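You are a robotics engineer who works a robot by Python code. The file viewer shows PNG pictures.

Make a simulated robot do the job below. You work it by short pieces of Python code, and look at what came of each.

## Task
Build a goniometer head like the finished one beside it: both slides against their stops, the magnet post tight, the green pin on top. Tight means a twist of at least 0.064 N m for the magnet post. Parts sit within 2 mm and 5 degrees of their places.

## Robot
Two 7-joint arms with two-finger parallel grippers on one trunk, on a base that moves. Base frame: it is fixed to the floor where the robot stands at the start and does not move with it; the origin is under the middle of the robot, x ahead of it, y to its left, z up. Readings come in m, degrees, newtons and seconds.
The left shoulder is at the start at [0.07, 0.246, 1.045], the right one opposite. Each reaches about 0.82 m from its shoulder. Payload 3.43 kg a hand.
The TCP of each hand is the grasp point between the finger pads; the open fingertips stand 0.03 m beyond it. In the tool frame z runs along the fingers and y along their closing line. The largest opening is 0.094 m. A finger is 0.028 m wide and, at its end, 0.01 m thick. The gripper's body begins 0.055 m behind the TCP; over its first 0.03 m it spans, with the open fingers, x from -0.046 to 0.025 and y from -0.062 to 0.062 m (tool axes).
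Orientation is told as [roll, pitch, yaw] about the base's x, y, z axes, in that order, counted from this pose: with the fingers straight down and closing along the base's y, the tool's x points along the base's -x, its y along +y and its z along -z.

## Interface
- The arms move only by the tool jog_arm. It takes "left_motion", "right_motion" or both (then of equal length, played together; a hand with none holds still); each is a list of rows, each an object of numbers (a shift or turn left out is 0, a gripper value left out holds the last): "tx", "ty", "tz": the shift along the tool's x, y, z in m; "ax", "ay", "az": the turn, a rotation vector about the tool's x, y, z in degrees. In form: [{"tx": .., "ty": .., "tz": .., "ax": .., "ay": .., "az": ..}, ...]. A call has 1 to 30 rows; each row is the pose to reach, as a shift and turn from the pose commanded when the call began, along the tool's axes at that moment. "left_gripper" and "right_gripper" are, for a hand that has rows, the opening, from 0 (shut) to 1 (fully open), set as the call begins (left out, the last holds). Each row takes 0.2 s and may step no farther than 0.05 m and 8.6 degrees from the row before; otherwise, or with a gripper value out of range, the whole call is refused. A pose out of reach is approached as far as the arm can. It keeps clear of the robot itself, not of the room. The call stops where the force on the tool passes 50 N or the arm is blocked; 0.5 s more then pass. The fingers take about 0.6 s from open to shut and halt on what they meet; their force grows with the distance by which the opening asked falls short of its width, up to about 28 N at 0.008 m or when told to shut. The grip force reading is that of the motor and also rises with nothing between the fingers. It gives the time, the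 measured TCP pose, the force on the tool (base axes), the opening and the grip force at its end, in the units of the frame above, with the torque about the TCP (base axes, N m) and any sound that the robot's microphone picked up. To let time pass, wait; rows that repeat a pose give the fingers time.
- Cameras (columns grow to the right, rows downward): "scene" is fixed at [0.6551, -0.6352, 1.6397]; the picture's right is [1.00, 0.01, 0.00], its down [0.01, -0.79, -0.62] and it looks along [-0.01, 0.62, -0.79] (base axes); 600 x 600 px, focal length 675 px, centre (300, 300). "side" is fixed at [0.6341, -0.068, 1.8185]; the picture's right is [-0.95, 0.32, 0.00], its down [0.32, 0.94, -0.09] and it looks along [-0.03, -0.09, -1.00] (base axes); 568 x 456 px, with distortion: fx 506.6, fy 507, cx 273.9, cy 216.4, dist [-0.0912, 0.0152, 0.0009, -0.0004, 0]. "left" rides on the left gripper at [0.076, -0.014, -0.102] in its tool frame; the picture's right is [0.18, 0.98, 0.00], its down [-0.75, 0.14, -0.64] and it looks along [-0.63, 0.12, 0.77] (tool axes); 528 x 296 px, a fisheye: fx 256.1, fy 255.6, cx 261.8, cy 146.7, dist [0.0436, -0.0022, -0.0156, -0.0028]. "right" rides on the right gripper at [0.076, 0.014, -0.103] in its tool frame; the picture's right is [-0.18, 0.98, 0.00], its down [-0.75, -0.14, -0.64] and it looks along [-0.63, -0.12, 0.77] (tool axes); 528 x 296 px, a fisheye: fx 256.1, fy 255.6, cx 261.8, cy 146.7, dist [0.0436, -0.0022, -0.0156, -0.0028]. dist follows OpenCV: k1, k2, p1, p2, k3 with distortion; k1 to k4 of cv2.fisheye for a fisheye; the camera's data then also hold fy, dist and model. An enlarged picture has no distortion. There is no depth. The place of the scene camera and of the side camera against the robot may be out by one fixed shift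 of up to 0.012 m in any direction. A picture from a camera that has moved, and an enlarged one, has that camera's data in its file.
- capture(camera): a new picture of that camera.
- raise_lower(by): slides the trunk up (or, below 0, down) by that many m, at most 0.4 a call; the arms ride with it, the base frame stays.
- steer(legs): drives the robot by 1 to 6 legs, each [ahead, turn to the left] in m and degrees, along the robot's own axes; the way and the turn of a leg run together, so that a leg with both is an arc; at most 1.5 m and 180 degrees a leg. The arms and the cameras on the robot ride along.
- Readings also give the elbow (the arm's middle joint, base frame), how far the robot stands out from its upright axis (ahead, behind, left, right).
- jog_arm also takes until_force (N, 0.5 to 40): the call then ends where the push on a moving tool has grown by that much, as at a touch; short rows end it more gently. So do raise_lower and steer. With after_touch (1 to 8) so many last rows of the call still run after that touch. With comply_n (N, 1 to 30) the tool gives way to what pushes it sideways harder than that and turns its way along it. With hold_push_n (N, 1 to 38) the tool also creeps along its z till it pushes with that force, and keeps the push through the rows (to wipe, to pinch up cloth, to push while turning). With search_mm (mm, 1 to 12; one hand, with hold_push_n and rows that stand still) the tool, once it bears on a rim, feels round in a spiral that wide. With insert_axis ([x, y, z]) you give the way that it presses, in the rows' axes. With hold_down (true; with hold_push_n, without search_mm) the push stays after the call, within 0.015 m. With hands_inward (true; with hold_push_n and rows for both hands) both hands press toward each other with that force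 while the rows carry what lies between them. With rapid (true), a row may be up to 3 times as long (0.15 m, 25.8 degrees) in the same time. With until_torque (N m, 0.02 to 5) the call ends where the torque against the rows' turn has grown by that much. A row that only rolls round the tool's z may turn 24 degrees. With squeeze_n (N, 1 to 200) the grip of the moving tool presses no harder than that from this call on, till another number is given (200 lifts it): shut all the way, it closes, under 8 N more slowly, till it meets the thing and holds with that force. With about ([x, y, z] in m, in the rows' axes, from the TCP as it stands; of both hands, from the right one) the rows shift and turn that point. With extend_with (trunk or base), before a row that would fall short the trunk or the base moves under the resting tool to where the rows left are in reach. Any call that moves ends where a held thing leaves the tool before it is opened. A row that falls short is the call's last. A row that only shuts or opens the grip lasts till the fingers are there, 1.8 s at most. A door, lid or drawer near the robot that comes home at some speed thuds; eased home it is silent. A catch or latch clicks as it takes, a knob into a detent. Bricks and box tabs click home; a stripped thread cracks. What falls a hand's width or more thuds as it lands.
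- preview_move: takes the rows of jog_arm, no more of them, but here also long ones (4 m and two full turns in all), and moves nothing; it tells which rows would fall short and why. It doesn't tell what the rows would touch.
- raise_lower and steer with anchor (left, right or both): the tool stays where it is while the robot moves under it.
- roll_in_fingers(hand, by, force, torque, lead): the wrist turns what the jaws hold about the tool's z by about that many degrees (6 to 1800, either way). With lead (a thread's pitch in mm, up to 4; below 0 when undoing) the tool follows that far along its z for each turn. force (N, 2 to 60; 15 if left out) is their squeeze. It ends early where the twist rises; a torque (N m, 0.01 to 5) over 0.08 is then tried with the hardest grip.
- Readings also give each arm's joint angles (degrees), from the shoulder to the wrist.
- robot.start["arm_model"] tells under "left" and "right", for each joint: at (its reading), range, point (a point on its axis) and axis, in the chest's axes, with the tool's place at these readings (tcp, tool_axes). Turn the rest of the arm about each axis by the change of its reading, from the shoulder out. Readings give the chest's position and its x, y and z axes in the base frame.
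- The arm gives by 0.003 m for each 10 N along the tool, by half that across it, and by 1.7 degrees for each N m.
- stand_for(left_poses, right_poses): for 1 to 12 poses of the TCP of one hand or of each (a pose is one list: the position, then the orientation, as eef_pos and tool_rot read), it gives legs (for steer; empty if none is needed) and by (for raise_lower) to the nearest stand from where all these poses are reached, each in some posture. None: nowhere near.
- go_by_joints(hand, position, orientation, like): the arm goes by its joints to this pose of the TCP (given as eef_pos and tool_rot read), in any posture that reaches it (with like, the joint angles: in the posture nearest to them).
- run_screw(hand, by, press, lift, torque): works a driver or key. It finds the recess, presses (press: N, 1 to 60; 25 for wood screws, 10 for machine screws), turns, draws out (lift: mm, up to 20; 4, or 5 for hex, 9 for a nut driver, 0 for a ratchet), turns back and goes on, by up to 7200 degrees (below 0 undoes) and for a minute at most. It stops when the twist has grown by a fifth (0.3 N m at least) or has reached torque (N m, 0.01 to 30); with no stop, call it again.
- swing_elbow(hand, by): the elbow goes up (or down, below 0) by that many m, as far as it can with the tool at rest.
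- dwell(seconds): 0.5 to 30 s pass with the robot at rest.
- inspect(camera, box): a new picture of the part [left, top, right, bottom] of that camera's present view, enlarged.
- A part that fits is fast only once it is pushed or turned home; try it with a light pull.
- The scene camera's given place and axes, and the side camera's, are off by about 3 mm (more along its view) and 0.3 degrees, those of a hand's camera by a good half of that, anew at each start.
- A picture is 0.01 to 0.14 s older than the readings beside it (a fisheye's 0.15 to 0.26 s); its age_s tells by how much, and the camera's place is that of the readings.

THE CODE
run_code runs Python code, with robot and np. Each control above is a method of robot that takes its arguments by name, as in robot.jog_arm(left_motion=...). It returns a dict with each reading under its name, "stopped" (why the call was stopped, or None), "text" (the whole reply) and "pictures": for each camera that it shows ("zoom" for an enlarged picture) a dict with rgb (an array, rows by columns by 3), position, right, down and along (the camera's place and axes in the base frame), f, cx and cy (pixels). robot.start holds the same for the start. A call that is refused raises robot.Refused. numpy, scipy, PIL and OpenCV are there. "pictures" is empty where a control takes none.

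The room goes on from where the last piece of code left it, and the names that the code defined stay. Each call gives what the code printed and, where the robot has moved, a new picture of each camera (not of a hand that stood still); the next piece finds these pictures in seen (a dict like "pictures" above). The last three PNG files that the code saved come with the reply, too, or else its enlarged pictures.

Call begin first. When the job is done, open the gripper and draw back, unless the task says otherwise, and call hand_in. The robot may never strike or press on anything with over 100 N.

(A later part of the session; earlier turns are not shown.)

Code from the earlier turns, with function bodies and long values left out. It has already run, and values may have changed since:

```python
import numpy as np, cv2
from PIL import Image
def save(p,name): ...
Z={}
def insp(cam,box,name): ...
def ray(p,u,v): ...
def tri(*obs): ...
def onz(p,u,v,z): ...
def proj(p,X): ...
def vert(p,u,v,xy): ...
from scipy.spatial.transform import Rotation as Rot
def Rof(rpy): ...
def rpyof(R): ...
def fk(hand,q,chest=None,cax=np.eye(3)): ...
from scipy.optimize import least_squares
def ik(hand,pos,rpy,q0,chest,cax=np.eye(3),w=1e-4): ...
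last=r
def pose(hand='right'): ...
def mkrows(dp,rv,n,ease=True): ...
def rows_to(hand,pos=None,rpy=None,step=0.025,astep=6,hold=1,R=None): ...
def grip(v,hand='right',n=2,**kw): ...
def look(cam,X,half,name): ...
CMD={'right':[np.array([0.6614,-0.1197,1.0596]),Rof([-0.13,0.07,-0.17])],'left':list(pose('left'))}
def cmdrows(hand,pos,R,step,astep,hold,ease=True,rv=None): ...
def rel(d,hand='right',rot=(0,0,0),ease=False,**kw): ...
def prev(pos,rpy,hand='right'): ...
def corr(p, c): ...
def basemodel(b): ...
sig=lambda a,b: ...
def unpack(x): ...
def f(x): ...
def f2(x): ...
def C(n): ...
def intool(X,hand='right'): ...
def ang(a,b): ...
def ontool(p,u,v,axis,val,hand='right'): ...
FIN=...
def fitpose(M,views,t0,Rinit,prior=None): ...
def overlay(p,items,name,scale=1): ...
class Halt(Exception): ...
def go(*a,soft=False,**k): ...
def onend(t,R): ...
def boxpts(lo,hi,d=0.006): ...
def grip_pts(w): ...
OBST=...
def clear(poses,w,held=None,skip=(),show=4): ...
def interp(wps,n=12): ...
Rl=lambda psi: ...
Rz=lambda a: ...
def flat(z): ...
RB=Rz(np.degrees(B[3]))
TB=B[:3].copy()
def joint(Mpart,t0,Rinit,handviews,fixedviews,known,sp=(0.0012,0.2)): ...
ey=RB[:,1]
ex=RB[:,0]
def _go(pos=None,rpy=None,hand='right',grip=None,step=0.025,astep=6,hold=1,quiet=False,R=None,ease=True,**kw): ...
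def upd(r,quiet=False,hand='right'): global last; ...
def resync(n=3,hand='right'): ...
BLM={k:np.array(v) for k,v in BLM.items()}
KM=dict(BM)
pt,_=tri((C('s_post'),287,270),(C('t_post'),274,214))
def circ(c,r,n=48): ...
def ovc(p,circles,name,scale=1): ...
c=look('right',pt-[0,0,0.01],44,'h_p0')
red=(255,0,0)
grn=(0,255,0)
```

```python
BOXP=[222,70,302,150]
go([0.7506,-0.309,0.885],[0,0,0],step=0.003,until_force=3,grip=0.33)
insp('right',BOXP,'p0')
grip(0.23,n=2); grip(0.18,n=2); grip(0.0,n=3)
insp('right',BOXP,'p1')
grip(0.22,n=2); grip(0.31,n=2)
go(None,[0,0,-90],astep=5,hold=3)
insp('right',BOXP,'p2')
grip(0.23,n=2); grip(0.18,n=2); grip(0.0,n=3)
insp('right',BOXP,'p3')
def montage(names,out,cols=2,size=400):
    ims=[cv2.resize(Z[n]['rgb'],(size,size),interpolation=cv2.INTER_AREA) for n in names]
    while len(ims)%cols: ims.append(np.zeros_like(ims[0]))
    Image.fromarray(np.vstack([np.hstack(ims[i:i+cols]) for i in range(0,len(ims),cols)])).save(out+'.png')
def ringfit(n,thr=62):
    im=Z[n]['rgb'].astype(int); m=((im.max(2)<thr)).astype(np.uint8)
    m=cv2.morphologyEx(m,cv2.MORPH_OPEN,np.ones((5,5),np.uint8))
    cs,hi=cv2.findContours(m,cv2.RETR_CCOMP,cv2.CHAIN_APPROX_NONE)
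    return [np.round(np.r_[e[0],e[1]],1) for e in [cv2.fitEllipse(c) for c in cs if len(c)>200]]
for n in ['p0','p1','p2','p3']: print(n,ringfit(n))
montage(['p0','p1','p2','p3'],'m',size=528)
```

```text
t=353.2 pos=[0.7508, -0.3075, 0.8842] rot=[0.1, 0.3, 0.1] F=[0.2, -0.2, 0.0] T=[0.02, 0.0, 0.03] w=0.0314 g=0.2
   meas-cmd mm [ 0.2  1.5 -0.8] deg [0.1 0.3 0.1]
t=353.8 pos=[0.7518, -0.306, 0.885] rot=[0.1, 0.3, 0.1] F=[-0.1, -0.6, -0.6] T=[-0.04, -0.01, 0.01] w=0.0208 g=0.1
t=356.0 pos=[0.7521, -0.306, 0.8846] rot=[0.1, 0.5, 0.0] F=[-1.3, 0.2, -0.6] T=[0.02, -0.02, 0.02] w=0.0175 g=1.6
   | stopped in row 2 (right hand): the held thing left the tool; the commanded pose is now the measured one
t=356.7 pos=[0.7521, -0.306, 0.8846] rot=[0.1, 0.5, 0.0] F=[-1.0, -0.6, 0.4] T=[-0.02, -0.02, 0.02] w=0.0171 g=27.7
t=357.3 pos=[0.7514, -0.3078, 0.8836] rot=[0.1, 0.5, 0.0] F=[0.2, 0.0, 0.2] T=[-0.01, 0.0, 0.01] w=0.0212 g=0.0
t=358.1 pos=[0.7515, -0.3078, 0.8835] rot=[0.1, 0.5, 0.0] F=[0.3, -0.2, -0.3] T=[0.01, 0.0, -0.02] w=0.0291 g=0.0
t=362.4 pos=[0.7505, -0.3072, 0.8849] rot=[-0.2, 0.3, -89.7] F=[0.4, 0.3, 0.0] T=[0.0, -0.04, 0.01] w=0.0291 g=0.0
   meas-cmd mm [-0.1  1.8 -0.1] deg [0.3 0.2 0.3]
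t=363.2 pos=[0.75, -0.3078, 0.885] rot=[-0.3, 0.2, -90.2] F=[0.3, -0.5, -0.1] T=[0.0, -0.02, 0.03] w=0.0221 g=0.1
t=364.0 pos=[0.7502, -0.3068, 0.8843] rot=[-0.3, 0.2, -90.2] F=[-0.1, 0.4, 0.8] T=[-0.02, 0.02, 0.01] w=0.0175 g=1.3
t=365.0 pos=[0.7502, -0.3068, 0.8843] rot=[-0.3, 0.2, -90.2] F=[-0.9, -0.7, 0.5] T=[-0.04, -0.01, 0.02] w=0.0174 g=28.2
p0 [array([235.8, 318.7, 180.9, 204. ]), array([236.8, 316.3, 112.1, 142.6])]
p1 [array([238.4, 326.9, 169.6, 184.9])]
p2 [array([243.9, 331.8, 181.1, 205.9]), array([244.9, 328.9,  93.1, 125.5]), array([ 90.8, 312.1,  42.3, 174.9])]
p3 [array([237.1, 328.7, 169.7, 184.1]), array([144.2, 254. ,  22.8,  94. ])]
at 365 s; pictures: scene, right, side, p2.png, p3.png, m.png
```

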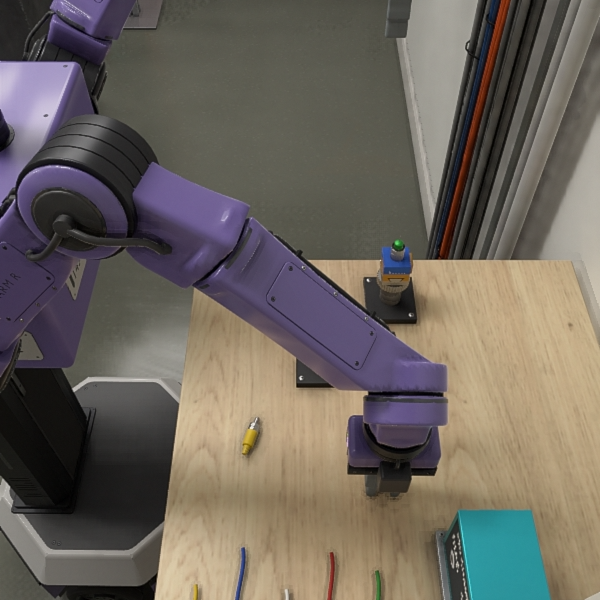

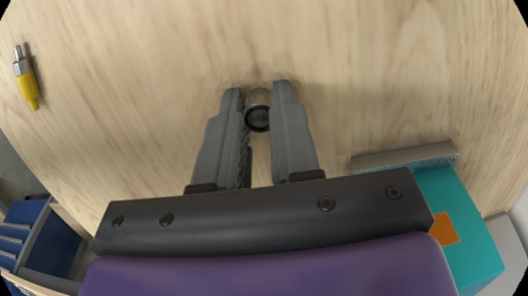

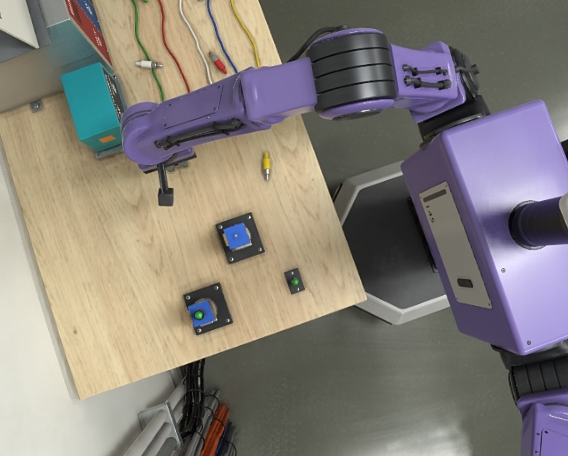

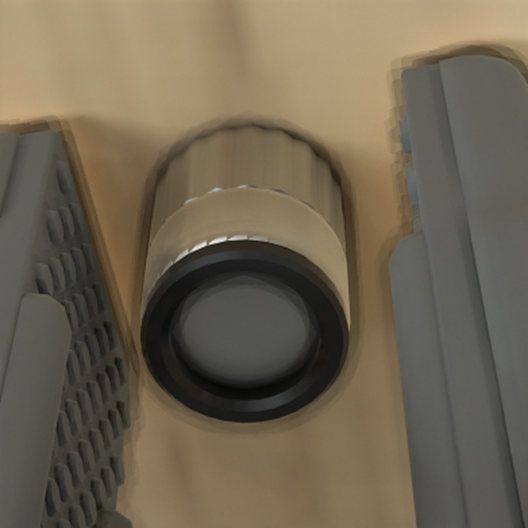

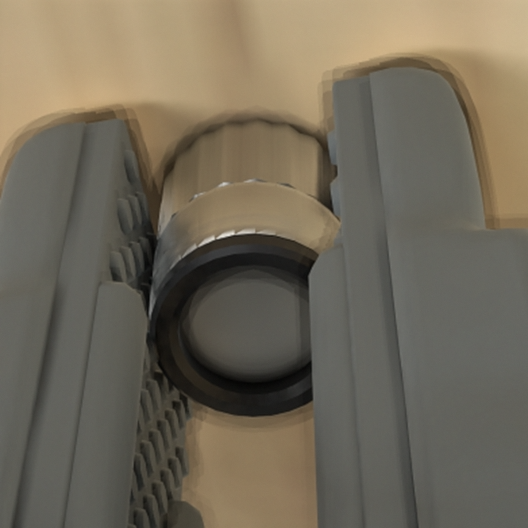

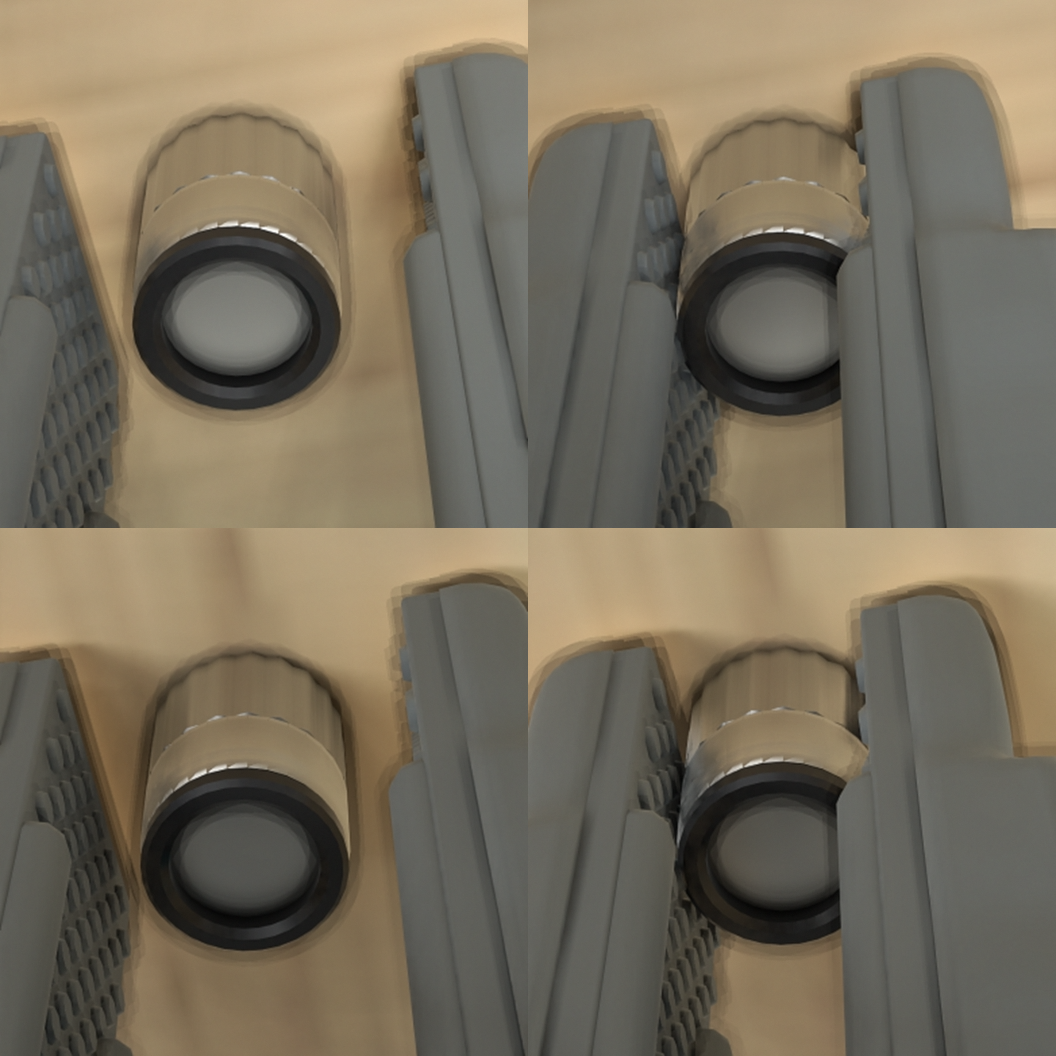

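```python
rel([0,0,0.004],step=0.002)
upd(robot.dwell(seconds=4))
insp('right',BOXP,'p4'); print(ringfit('p4'))
print('ring in tool',ontool(C('p4'),251,326,2,0.0132))
OBST.pop('post')
tin=np.array([0,0,0.0347]); held=boxpts([-0.009,-0.009,0],[0.009,0.009,0.022])@np.diag([1,-1,-1.])+tin
W=[CMD['right'],([0.735,-0.27,0.895],Rof([0,0,-10])),([0.70,-0.225,0.895],Rof([0,0,90])),([0.69,-0.19,1.003],Rof([0,0,90])),([0.6802,-0.1318,1.003],Rof([0,0,90]))]
clear(interp(W),0.018,held,show=5)
for ps,Rx in W[1:]: go(ps,R=Rx,step=0.005,astep=4)
print(last['right_joint angles'],last['right_elbow'])
go([0.6802,-0.1318,0.997],step=0.001,until_force=3,hold=3)
insp('right',[200,20,320,140],'h_p1'); insp('scene',[295,285,355,345],'s_p1')
```

```text
t=365.8 pos=[0.75, -0.3081, 0.8876] rot=[-0.3, 0.2, -90.2] F=[-0.4, -1.1, -0.6] T=[0.01, 0.0, -0.04] w=0.0174 g=27.9
   meas-cmd mm [-0.6  0.9 -1.4] deg [ 0.2  0.3 -0.2]
t=369.8 pos=[0.7502, -0.3081, 0.8876] rot=[-0.3, 0.2, -90.2] F=[0.4, 0.5, -1.0] T=[0.0, 0.0, -0.01] w=0.0174 g=28.3
[array([236.4, 329.1, 169.2, 185.2]), array([143.9, 256.3,  23.5,  92.3])]
ring in tool [ 0.0004 -0.0007  0.0132]
  clear: [(('held', 'table'), 4.3), (('held', 'basetop'), 8.3), (('fing', 'table'), 9.0), (('fing', 'basetop'), 13.0), (('body', 'teal'), 15.0)]
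t=374.2 pos=[0.7335, -0.2677, 0.8932] rot=[0.0, 0.3, -10.1] F=[0.2, -0.9, 0.3] T=[0.04, 0.01, 0.0] w=0.0174 g=28.3
   meas-cmd mm [-1.5  2.3 -1.8] deg [ 0.05  0.3  -0.1 ]
t=379.8 pos=[0.699, -0.2243, 0.8953] rot=[0.5, 0.3, 89.9] F=[0.1, 0.1, -0.9] T=[0.03, -0.01, 0.01] w=0.0174 g=27.7
   meas-cmd mm [-1.   0.7  0.3] deg [-0.3  0.5 -0.1]
t=384.7 pos=[0.6917, -0.1876, 1.0025] rot=[0.5, 0.3, 89.9] F=[0.4, 0.1, 0.4] T=[0.01, -0.02, 0.03] w=0.0174 g=27.9
   meas-cmd mm [ 1.7  2.4 -0.5] deg [-0.3  0.5 -0.1]
t=387.7 pos=[0.6814, -0.1301, 1.0028] rot=[0.4, -0.4, 90.0] F=[-0.3, -0.5, -0.5] T=[0.0, -0.01, 0.01] w=0.0174 g=27.9
   meas-cmd mm [ 1.2  1.7 -0.2] deg [0.4 0.4 0. ]
[156.8, 19.6, 34.5, 104.8, -7.1, -81.2, -26.5] [0.4309, -0.327, 1.2926]
t=389.6 pos=[0.6804, -0.1304, 0.9975] rot=[0.4, -0.4, 90.0] F=[-0.2, -0.2, 0.1] T=[0.0, 0.03, 0.0] w=0.0174 g=27.8
   meas-cmd mm [0.2 1.4 0.5] deg [0.4 0.4 0. ]
at 390 s; pictures: scene, right, side, p4.png, h_p1.png, s_p1.png
```

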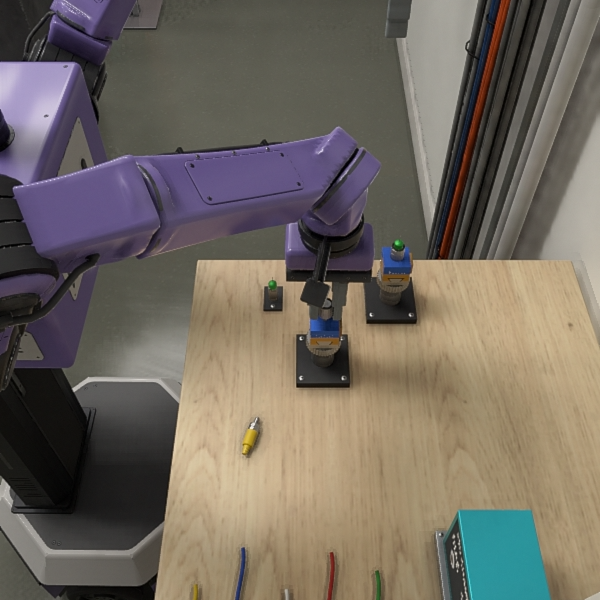

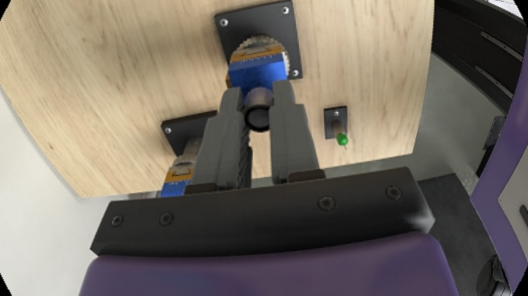

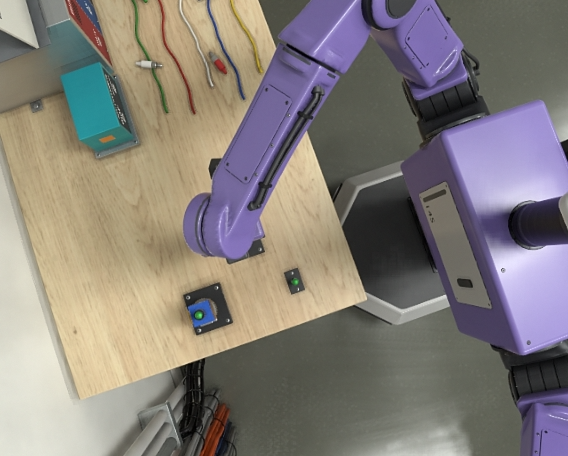

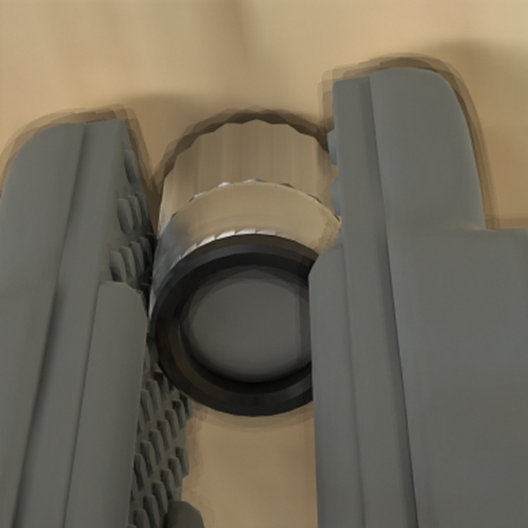

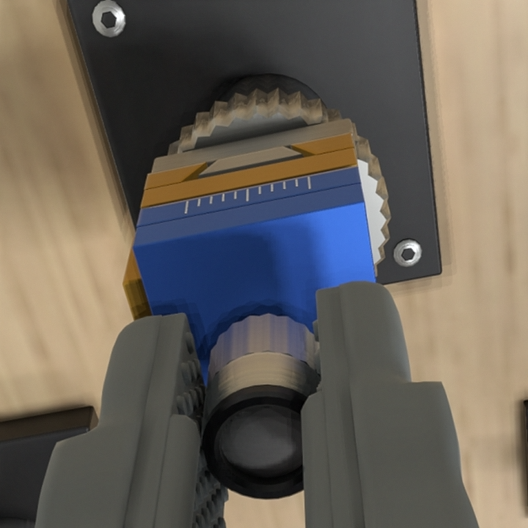

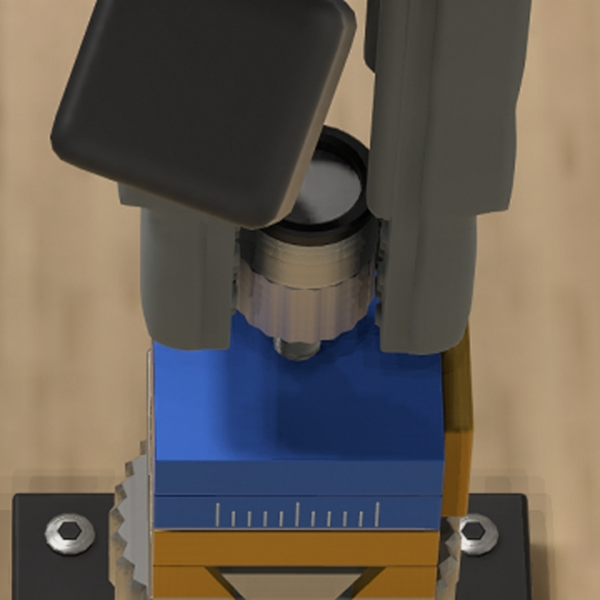

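```python
KM.update({'b'+k:TB+RB@(v+[0,0,0.015]) for k,v in BLM.items()})
def camfit(p,ok,sp=(0.0012,0.2)):
    def g(c): return np.r_[c/sig(*sp),(proj(corr(p,c),np.array([KM[k] for k in ok]))-np.array(list(ok.values()))).ravel()]
    s=least_squares(g,np.zeros(6),x_scale=0.001); print('  camfit',(s.x[:3]*1000).round(1),np.degrees(s.x[3:]).round(2),'max',np.abs(s.fun[6:]).max().round(1))
    return corr(p,s.x)
H=camfit(C('h_p1'),{'scr+-':(108,19),'scr-+':(407,253),'btop+-':(134,247),'btop--':(366,202),'blk+-':(152,174),'blk--':(355,134)})
zb=0.9975-0.0347
ax_=lambda z:np.array([TB[0],TB[1],z])
ovc(H,[(ax_(zb),0.0088,grn),(ax_(zb+0.0215),0.0088,red)],'a',2)
ovc(C('s_p1'),[(ax_(zb),0.0088,grn),(ax_(zb+0.0215),0.0088,red),(ax_(0.9493),0.003,red)],'b')
go(None,[0,0,180],astep=5,hold=3)
insp('right',[200,20,320,140],'h_p2')
```

```text
camfit [-0.1 -2.   0.7] [-0.26 -0.02 -0.03] max 2.7
t=393.9 pos=[0.6809, -0.1299, 0.9961] rot=[0.3, -0.4, -179.9] F=[-0.1, 0.4, 0.0] T=[0.02, 0.0, -0.02] w=0.0174 g=28.2
   meas-cmd mm [ 0.7  1.9 -0.9] deg [-0.3  0.4  0.1]
at 394 s; pictures: scene, right, side, a.png, b.png, h_p2.png
```

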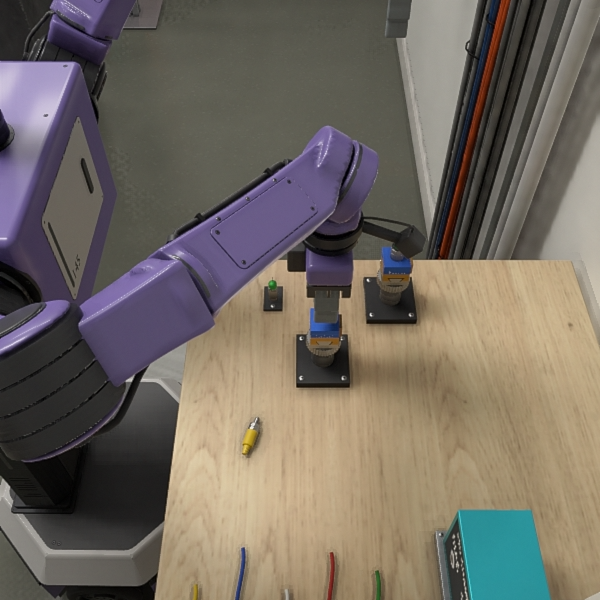

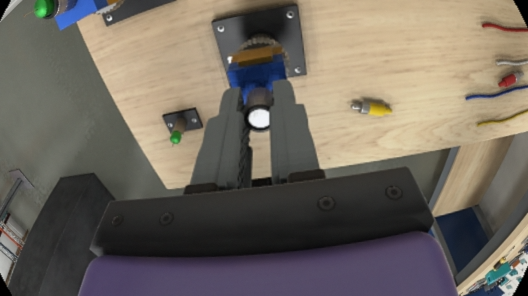

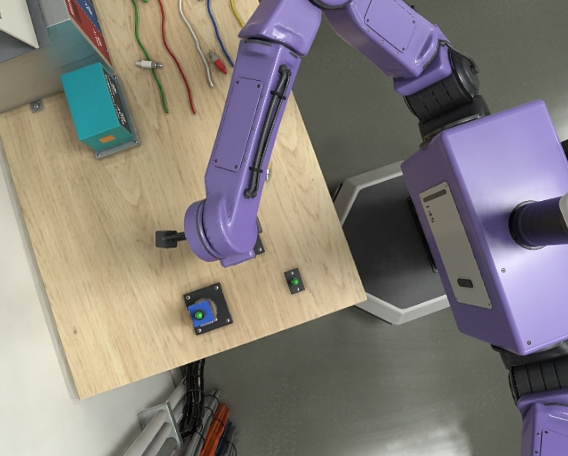

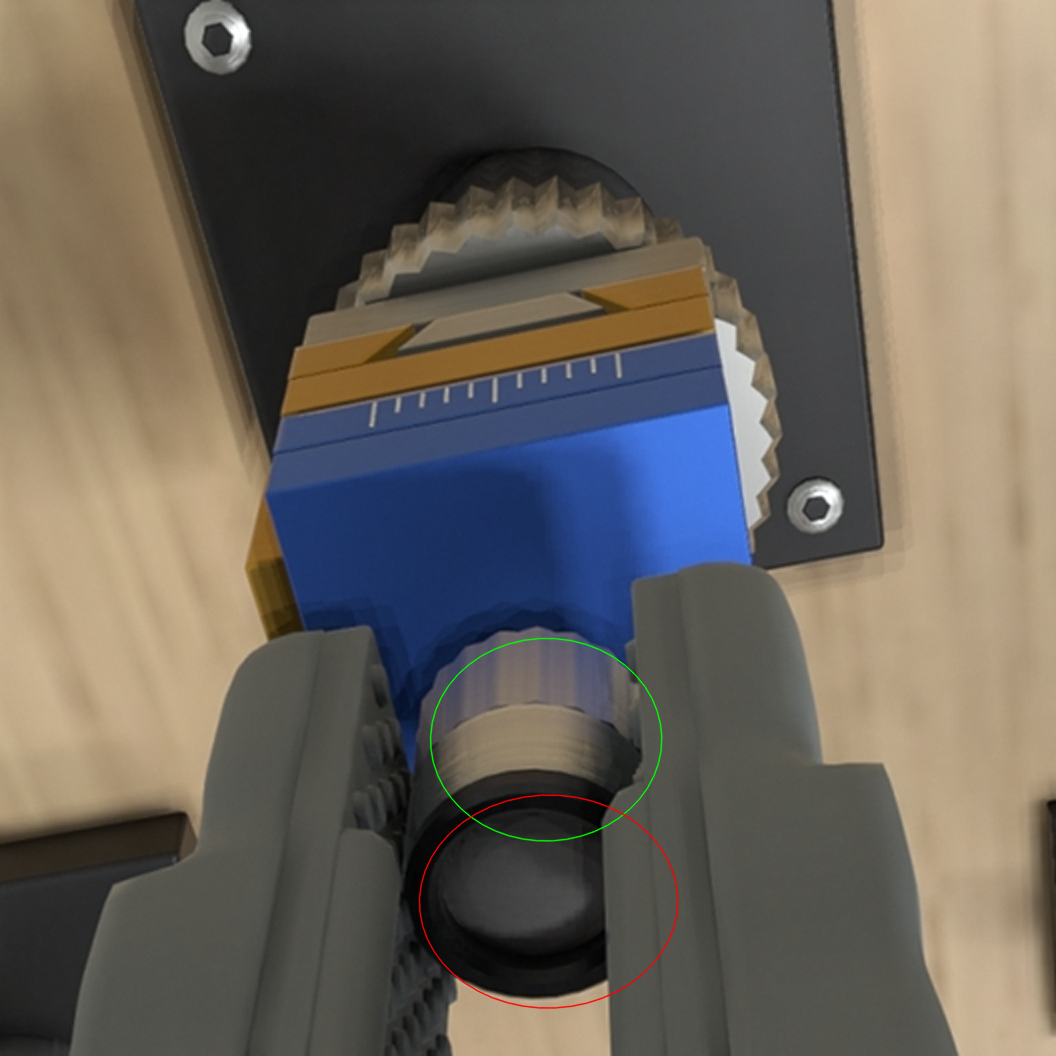

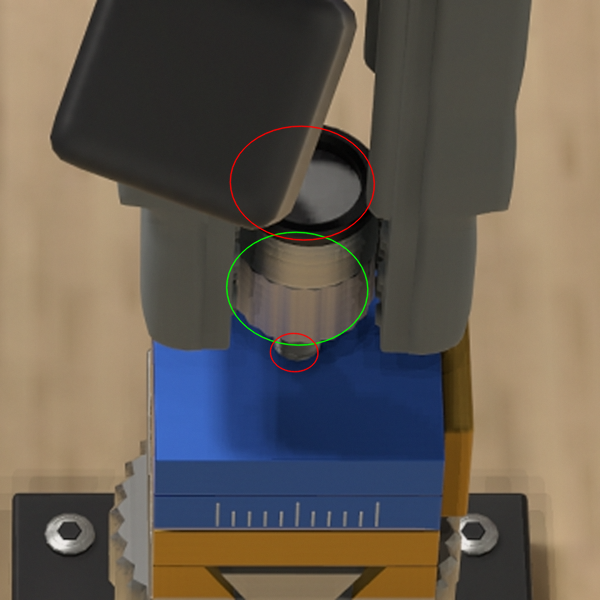

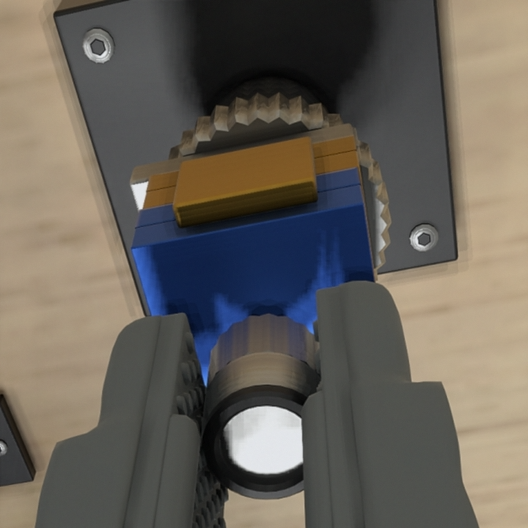

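```python
for k in BLM:
    if k.startswith('top') or k=='stud0': BLM[k][2]=0.0151
KM.update({'b'+k:TB+RB@(v+[0,0,0.0151]) for k,v in BLM.items()})
H1=camfit(C('h_p1'),{'scr+-':(108,19),'scr-+':(407,253),'btop+-':(134,247),'btop--':(366,202),'blk+-':(152,174),'blk--':(355,134)})
H2=camfit(C('h_p2'),{'scr++':(97,46),'scr--':(423,238),'btop++':(131,248),'btop+-':(364,204),'blk++':(130,179)})
for Hh in (H1,H2):
    # ring centre pixel of p4 mapped into this zoom
    q=Z['p4']; n='h_p1'; uv=((251-q['cx'])/q['f']*Z[n]['f']+Z[n]['cx'],(326-q['cy'])/q['f']*Z[n]['f']+Z[n]['cy'])
    o,d=ray(Hh,*uv); zt=o[2]-0.1030-0.0132
    X=onz(Hh,*uv,zt); print(np.round(uv,1),'post top rel axis mm',((X-TB)*1000).round(2),o)
print(proj(C('s_p1'),np.array([KM['btop--'],KM['btop+-'],KM['bstud0']])))
```

```text
camfit [-0.1 -1.1  0.5] [-0.09 -0.02 -0.02] max 2.2
  camfit [ 0.6 -0.3  0.9] [ 0.08 -0.14 -0.05] max 1.7
[264.7 441.9] post top rel axis mm [ 1.14 -0.72 63.24] [ 0.6667 -0.2091  1.0995]
[264.7 441.9] post top rel axis mm [ 1.17  0.36 63.92] [ 0.7584 -0.1457  1.1002]
[[153.1738 463.0119]
 [440.5648 463.4477]
 [293.9391 347.4973]]
at 394 s; pictures: none, as the robot has not moved
```

```python
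rel([-0.0011,-0.0004,0],rot=(0.3,-0.4,0),hold=3)
r=rel([0,0,-0.013],step=0.0005,hold=2,until_force=3,soft=True)
upd(robot.dwell(seconds=1))
insp('right',[200,20,320,140],'h_p3'); insp('scene',[295,285,355,345],'s_p3')
```

```text
t=394.8 pos=[0.6817, -0.1298, 0.9974] rot=[-0.3, 0.2, -179.9] F=[0.6, 1.3, 0.4] T=[0.02, 0.01, 0.02] w=0.0174 g=27.8
   meas-cmd mm [2.6 2.4 0.4] deg [-0.   0.2  0.1]
t=399.8 pos=[0.6804, -0.1301, 0.9868] rot=[-0.3, 0.2, -179.9] F=[0.1, 0.3, 1.0] T=[-0.03, -0.02, 0.03] w=0.0174 g=28.5
   | stopped in row 22 (right hand): the force on the tool changed by as much as was asked; the commanded pose now lies on the row's line, as far along as the tool got
   CMD on line [ 0.6791 -0.1322  0.9868]
t=400.8 pos=[0.6805, -0.1301, 0.9868] rot=[-0.3, 0.2, -179.9] F=[0.9, -0.9, 0.8] T=[-0.01, -0.03, 0.01] w=0.0174 g=28.0
at 401 s; pictures: scene, right, side, h_p3.png, s_p3.png
```

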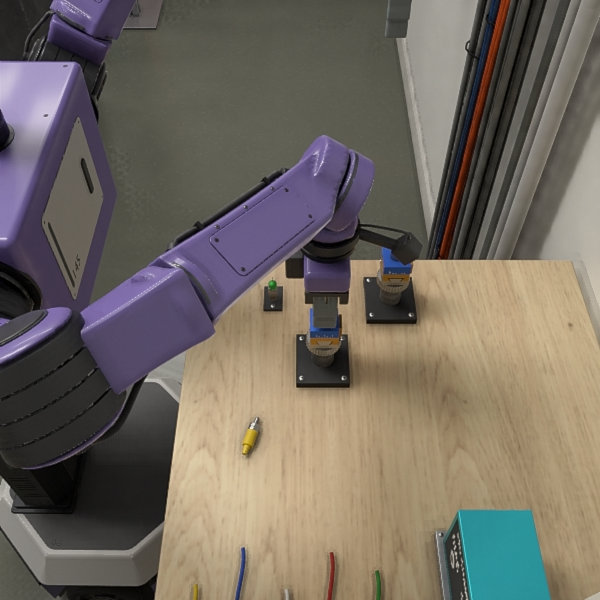

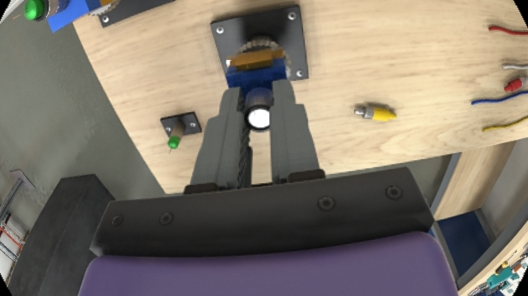

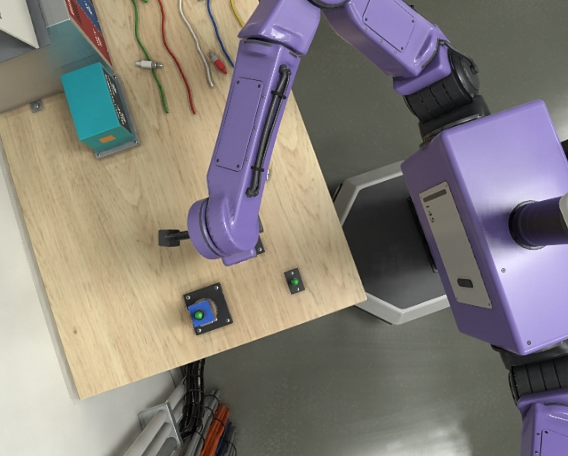

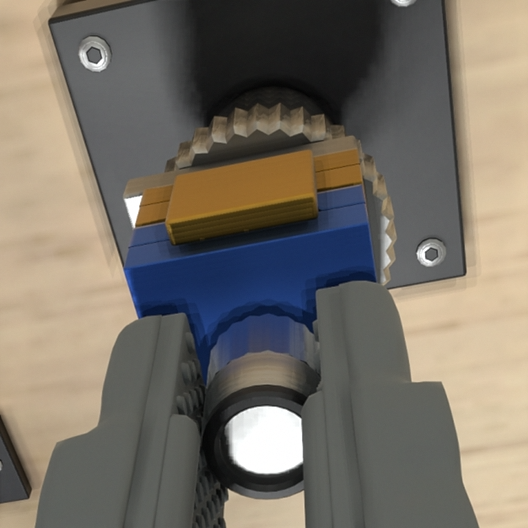

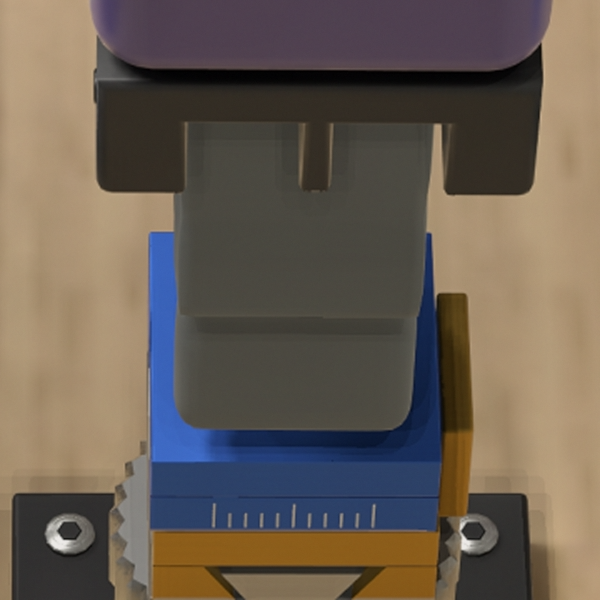

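```python
def tq(n=10):
    T=[];F=[]
    for i in range(n):
        r=upd(robot.dwell(seconds=0.5),quiet=True); T.append(r['right_torque']);F.append(r['right_wrist_force'])
    T=np.array(T);F=np.array(F); print('  mean T',T.mean(0).round(3),'+-',(T[:,2].std()/np.sqrt(n)).round(3),'F',F.mean(0).round(1)); return T.mean(0),F.mean(0)
def turn(deg,dz=0,astep=5,hold=2,**kw):
    p,R=CMD['right']; n=int(np.ceil(abs(deg)/astep))
    rows=mkrows([0,0,dz],[0,0,deg],n,False); rows+=[rows[-1]]*hold
    y0=pose()[1]
    r=upd(robot.jog_arm(right_motion=rows,**kw))
    if r['stopped'] is None: CMD['right']=[p+R[:,2]*dz,R@Rz(deg)]
    else:
        a=Rot.from_matrix(R.T@pose()[1]).as_rotvec(degrees=True)[2]; CMD['right']=[p+R[:,2]*dz*a/deg,R@Rz(a)]; print('   turned',round(a,1))
    return r
grip(0.0,n=4,squeeze_n=8)
rel([0.0003,0,-0.0004],hold=3)
tq(10)
for i in range(3):
    r=turn(90,dz=0.00025,until_torque=0.05)
    tq(6)
    if r['stopped']: break
insp('right',[200,20,320,140],'h_p4'); insp('scene',[295,285,355,345],'s_p4')
```

```text
t=401.7 pos=[0.6805, -0.13, 0.9868] rot=[-0.3, 0.2, -179.9] F=[-0.4, 0.2, 0.0] T=[-0.01, -0.04, -0.02] w=0.0176 g=9.5
t=402.6 pos=[0.6806, -0.13, 0.9868] rot=[-0.3, 0.2, -179.9] F=[-0.2, -0.2, -0.2] T=[-0.04, 0.0, 0.0] w=0.0176 g=9.0
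   meas-cmd mm [1.2 2.2 0.4] deg [-0.   0.2  0.1]
  mean T [-0.019 -0.008 -0.009] +- 0.007 F [-0.3  0.3  0.5]
t=411.9 pos=[0.6794, -0.1304, 0.9868] rot=[-0.3, -0.3, 89.9] F=[0.4, 0.1, 1.0] T=[-0.01, -0.03, 0.03] w=0.0176 g=9.7
  mean T [-0.01   0.007  0.003] +- 0.01 F [-0.7 -0.3  0.2]
t=419.2 pos=[0.6792, -0.1306, 0.9866] rot=[0.1, -0.2, 0.2] F=[-0.2, -0.2, 0.6] T=[-0.07, -0.05, 0.02] w=0.0176 g=9.3
  mean T [-0.018  0.002 -0.005] +- 0.007 F [-0.6 -0.4  0.5]
t=426.5 pos=[0.68, -0.1308, 0.9871] rot=[0.2, 0.4, -89.9] F=[-0.4, -0.2, 0.6] T=[0.03, 0.01, -0.03] w=0.0176 g=9.2
  mean T [0.008 0.008 0.027] +- 0.007 F [-0.4 -0.4  0.3]
at 430 s; pictures: scene, right, side, h_p4.png, s_p4.png
```

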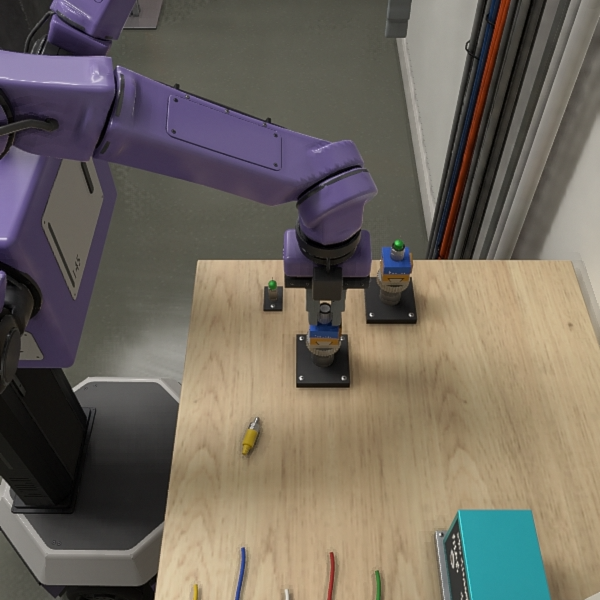

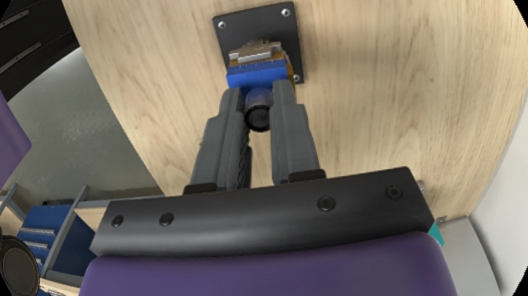

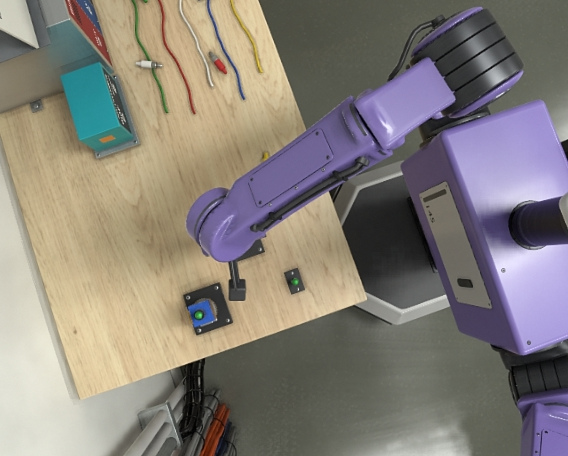

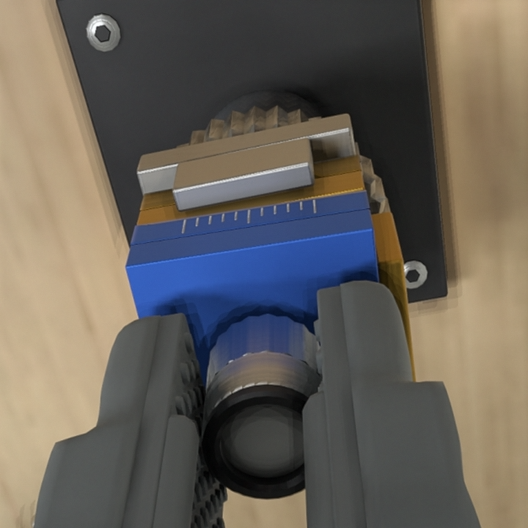

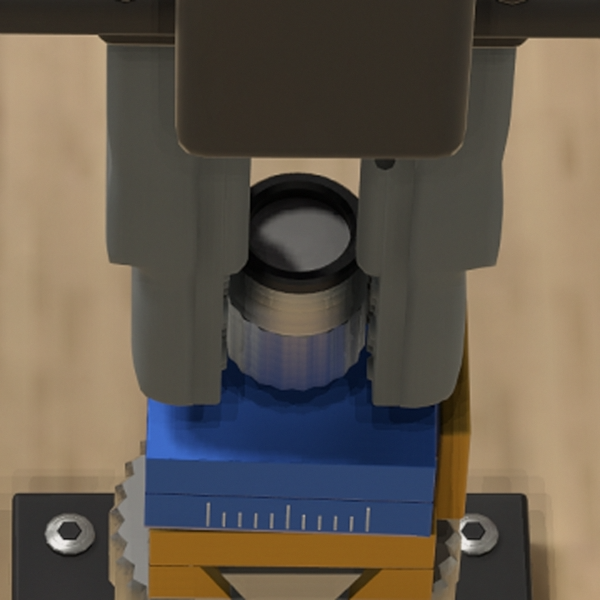

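```python
def axis_z(p,v,xy):
    zs=np.linspace(0.93,1.0,701); vv=proj(p,np.c_[np.full(701,xy[0]),np.full(701,xy[1]),zs])[:,1]; return zs[np.argmin(abs(vv-v))]
pf=insp('scene',[368,225,428,285],'s_fin2')
fc=FIN[:4].mean(0); print(fc)
ovc(C(pf),[(fc+[0,0,0.0215],0.0088,red),(fc,0.0088,grn)],'a')
print('new: ring z',axis_z(C('s_p4'),233,TB[:2]),'blue front edge z',axis_z(C('s_p4'),460,TB[:2]+[0,-0.0179]))
rel([0,0,0.0012],step=0.0004,hold=4); tq(4)
insp('scene',[295,285,355,345],'s_p5');insp('right',[200,20,320,140],'h_p5')
rel([0,0,-0.0012],step=0.0004,hold=4); tq(4)
```

```text
[ 0.779  -0.0247  0.9504]
new: ring z 0.9741 blue front edge z 0.9510000000000001
t=431.0 pos=[0.6801, -0.1303, 0.9874] rot=[0.0, 0.1, -90.0] F=[-1.3, -1.7, -2.0] T=[-0.08, 0.01, 0.01] w=0.0176 g=10.1
   meas-cmd mm [0.7 1.9 0.5] deg [-0.2  0.4  0. ]
  mean T [-0.058 -0.01   0.   ] +- 0.007 F [-0.4 -1.2 -1.8]
t=434.5 pos=[0.6792, -0.1306, 0.9867] rot=[0.1, 0.2, -90.0] F=[-0.9, -1.4, -0.4] T=[0.01, 0.02, 0.01] w=0.0176 g=9.0
   meas-cmd mm [-0.2  1.6  1. ] deg [-0.1  0.3  0. ]
  mean T [ 0.002 -0.002  0.005] +- 0.01 F [ 0.1 -0.4 -0.7]
at 437 s; pictures: scene, side, a.png, s_p5.png, h_p5.png
```

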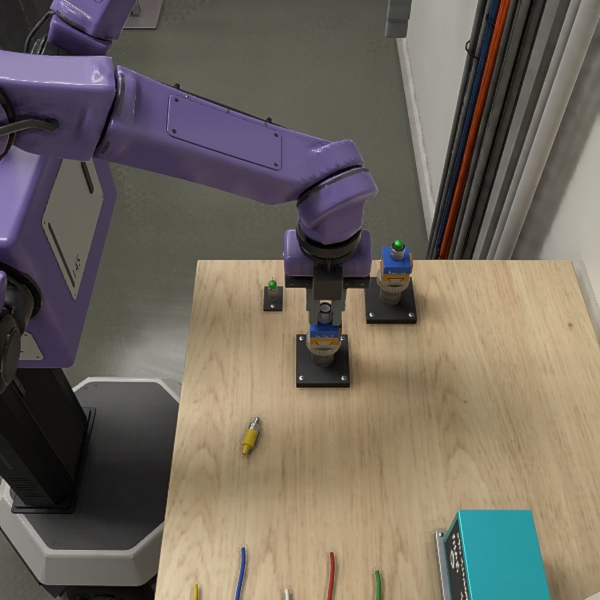

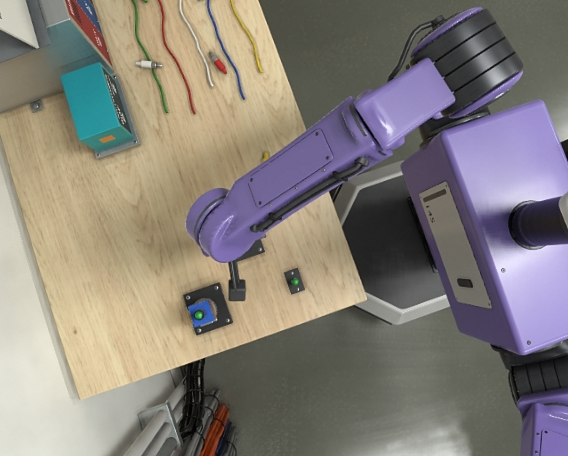

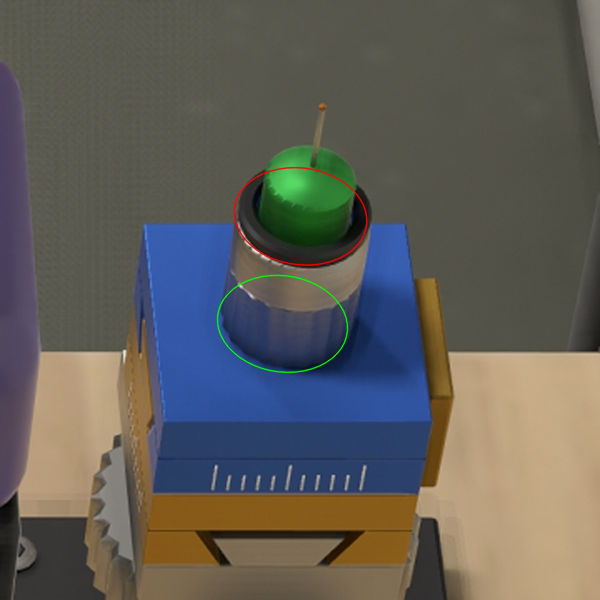

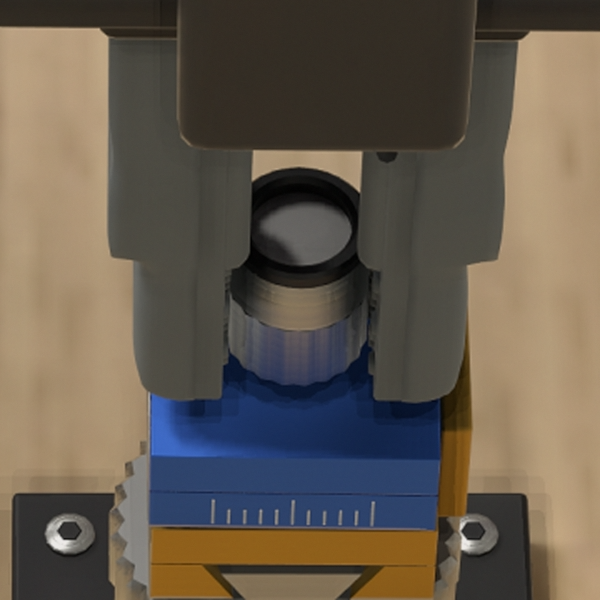

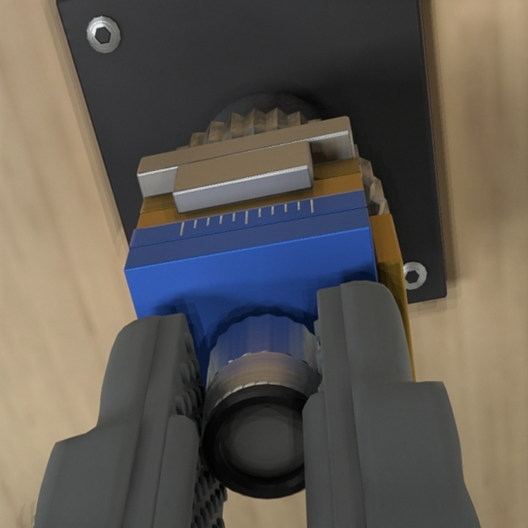

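```python
def back(deg):
    grip(0.29,n=2)
    k=int(np.ceil(abs(deg)/150))
    for i in range(k): 
        p,R=CMD['right']; go(p,R=R@Rz(-deg/k),astep=6,quiet=True)
    grip(0.0,n=5,squeeze_n=8)
back(270)
for i in range(3):
    r=turn(90,dz=0.00025,until_torque=0.05)
    tq(6)
    if r['stopped']: break
insp('right',[200,20,320,140],'h_p6'); insp('scene',[295,285,355,345],'s_p6')
```

```text
t=437.4 pos=[0.6794, -0.1305, 0.9866] rot=[0.1, 0.2, -90.0] F=[0.0, -0.5, -0.6] T=[-0.04, 0.0, -0.02] w=0.0274 g=0.1
t=449.4 pos=[0.6805, -0.1311, 0.9862] rot=[0.0, 0.0, 179.8] F=[0.2, -0.4, -0.3] T=[-0.02, 0.0, -0.01] w=0.0173 g=5.8
t=453.7 pos=[0.6801, -0.1308, 0.986] rot=[-0.1, -0.2, 90.1] F=[0.9, -0.2, 0.4] T=[-0.01, -0.01, -0.01] w=0.0175 g=5.9
  mean T [-0.008  0.02   0.01 ] +- 0.009 F [-0.3  0.5  0.2]
t=460.9 pos=[0.6804, -0.1309, 0.9858] rot=[0.2, 0.1, 0.0] F=[-0.9, 0.1, 0.4] T=[-0.02, -0.03, 0.03] w=0.0176 g=5.6
  mean T [-0.015 -0.015 -0.008] +- 0.009 F [-0.4 -0.2  0.1]
t=468.5 pos=[0.6802, -0.1311, 0.9859] rot=[-0.1, 0.5, -90.0] F=[-1.3, 0.4, 0.4] T=[-0.01, 0.01, -0.03] w=0.0176 g=5.9
  mean T [0.007 0.018 0.017] +- 0.006 F [-1.   0.2 -0.1]
at 472 s; pictures: scene, side, h_p6.png, s_p6.png
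```

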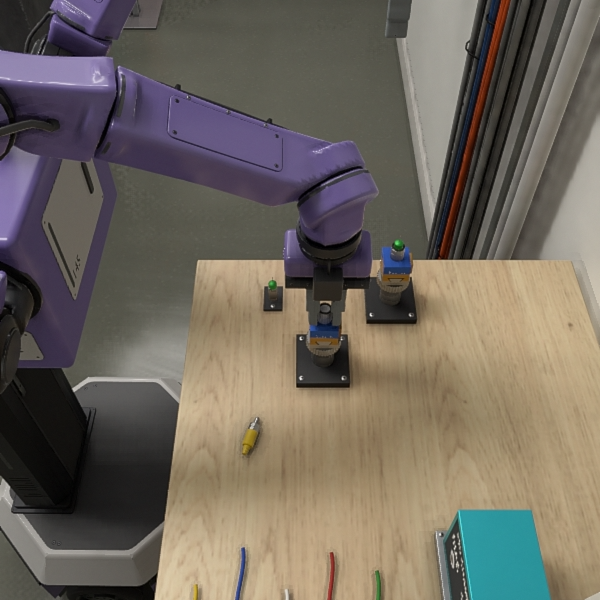

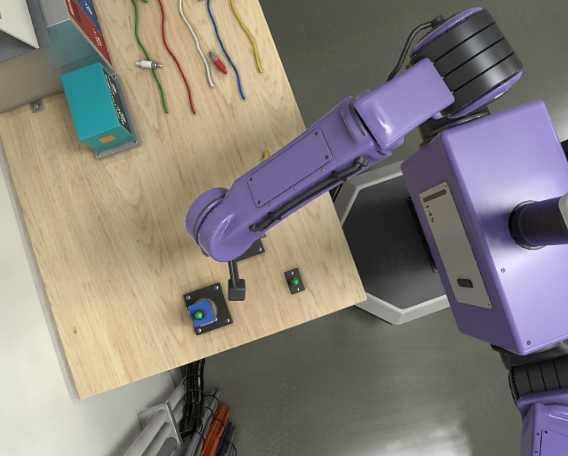

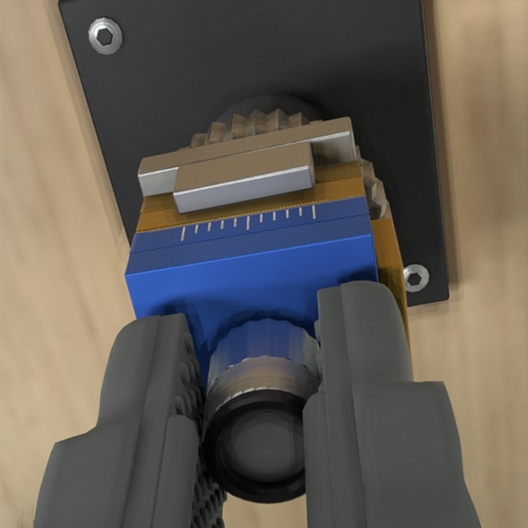

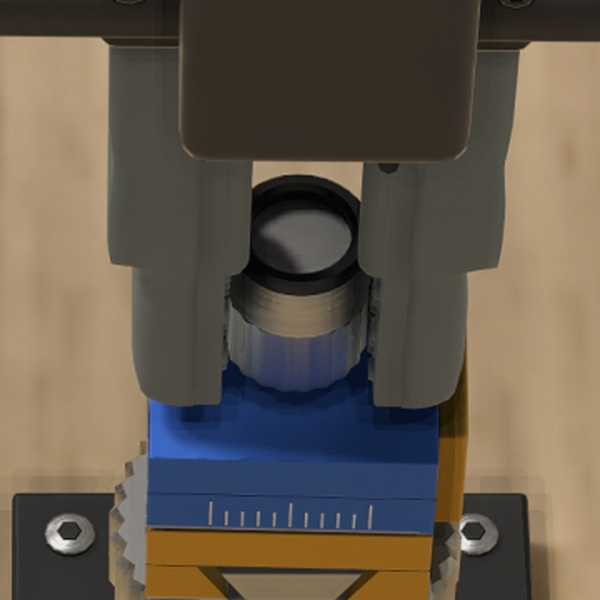

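```python
back(270)
for i in range(4):
    r=turn(67.5,dz=0.00018,astep=3,until_torque=0.045)
    T,F=tq(6)
    if r['stopped'] or T[2]>0.045: break
insp('right',[200,20,320,140],'h_p7'); insp('scene',[295,285,355,345],'s_p7')
```

```text
t=472.3 pos=[0.6793, -0.1317, 0.9875] rot=[-0.1, 0.5, -89.9] F=[-0.9, 0.0, -0.1] T=[0.0, 0.01, 0.0] w=0.0274 g=0.1
t=484.3 pos=[0.68, -0.1303, 0.9862] rot=[-0.2, 0.0, 179.9] F=[0.2, -1.1, 0.4] T=[0.0, 0.02, 0.0] w=0.0174 g=5.5
t=489.4 pos=[0.6799, -0.1299, 0.9863] rot=[-0.1, -0.2, 112.7] F=[-1.2, -1.0, -0.2] T=[-0.08, 0.02, -0.03] w=0.0174 g=6.3
  mean T [-0.05   0.008  0.018] +- 0.013 F [-0.3 -1.2 -0. ]
t=497.5 pos=[0.6788, -0.1314, 0.987] rot=[0.2, -0.2, 44.9] F=[-0.5, 0.0, 1.0] T=[-0.03, -0.02, 0.0] w=0.0174 g=6.1
  mean T [-0.003  0.017  0.008] +- 0.004 F [-1.  -0.2  0. ]
t=505.6 pos=[0.679, -0.1312, 0.9869] rot=[0.1, 0.1, -22.1] F=[-0.2, -0.1, 0.1] T=[-0.04, -0.02, -0.02] w=0.0174 g=6.2
  mean T [-0.028  0.008 -0.005] +- 0.007 F [-0.5 -0.1  0.2]
t=513.7 pos=[0.6789, -0.1312, 0.9866] rot=[0.1, 0.4, -89.8] F=[-0.4, -0.3, -0.6] T=[0.0, 0.01, 0.0] w=0.0174 g=5.7
  mean T [-0.002 -0.002  0.003] +- 0.01 F [-0.3 -0.2  0.5]
at 517 s; pictures: scene, side, h_p7.png, s_p7.png
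```

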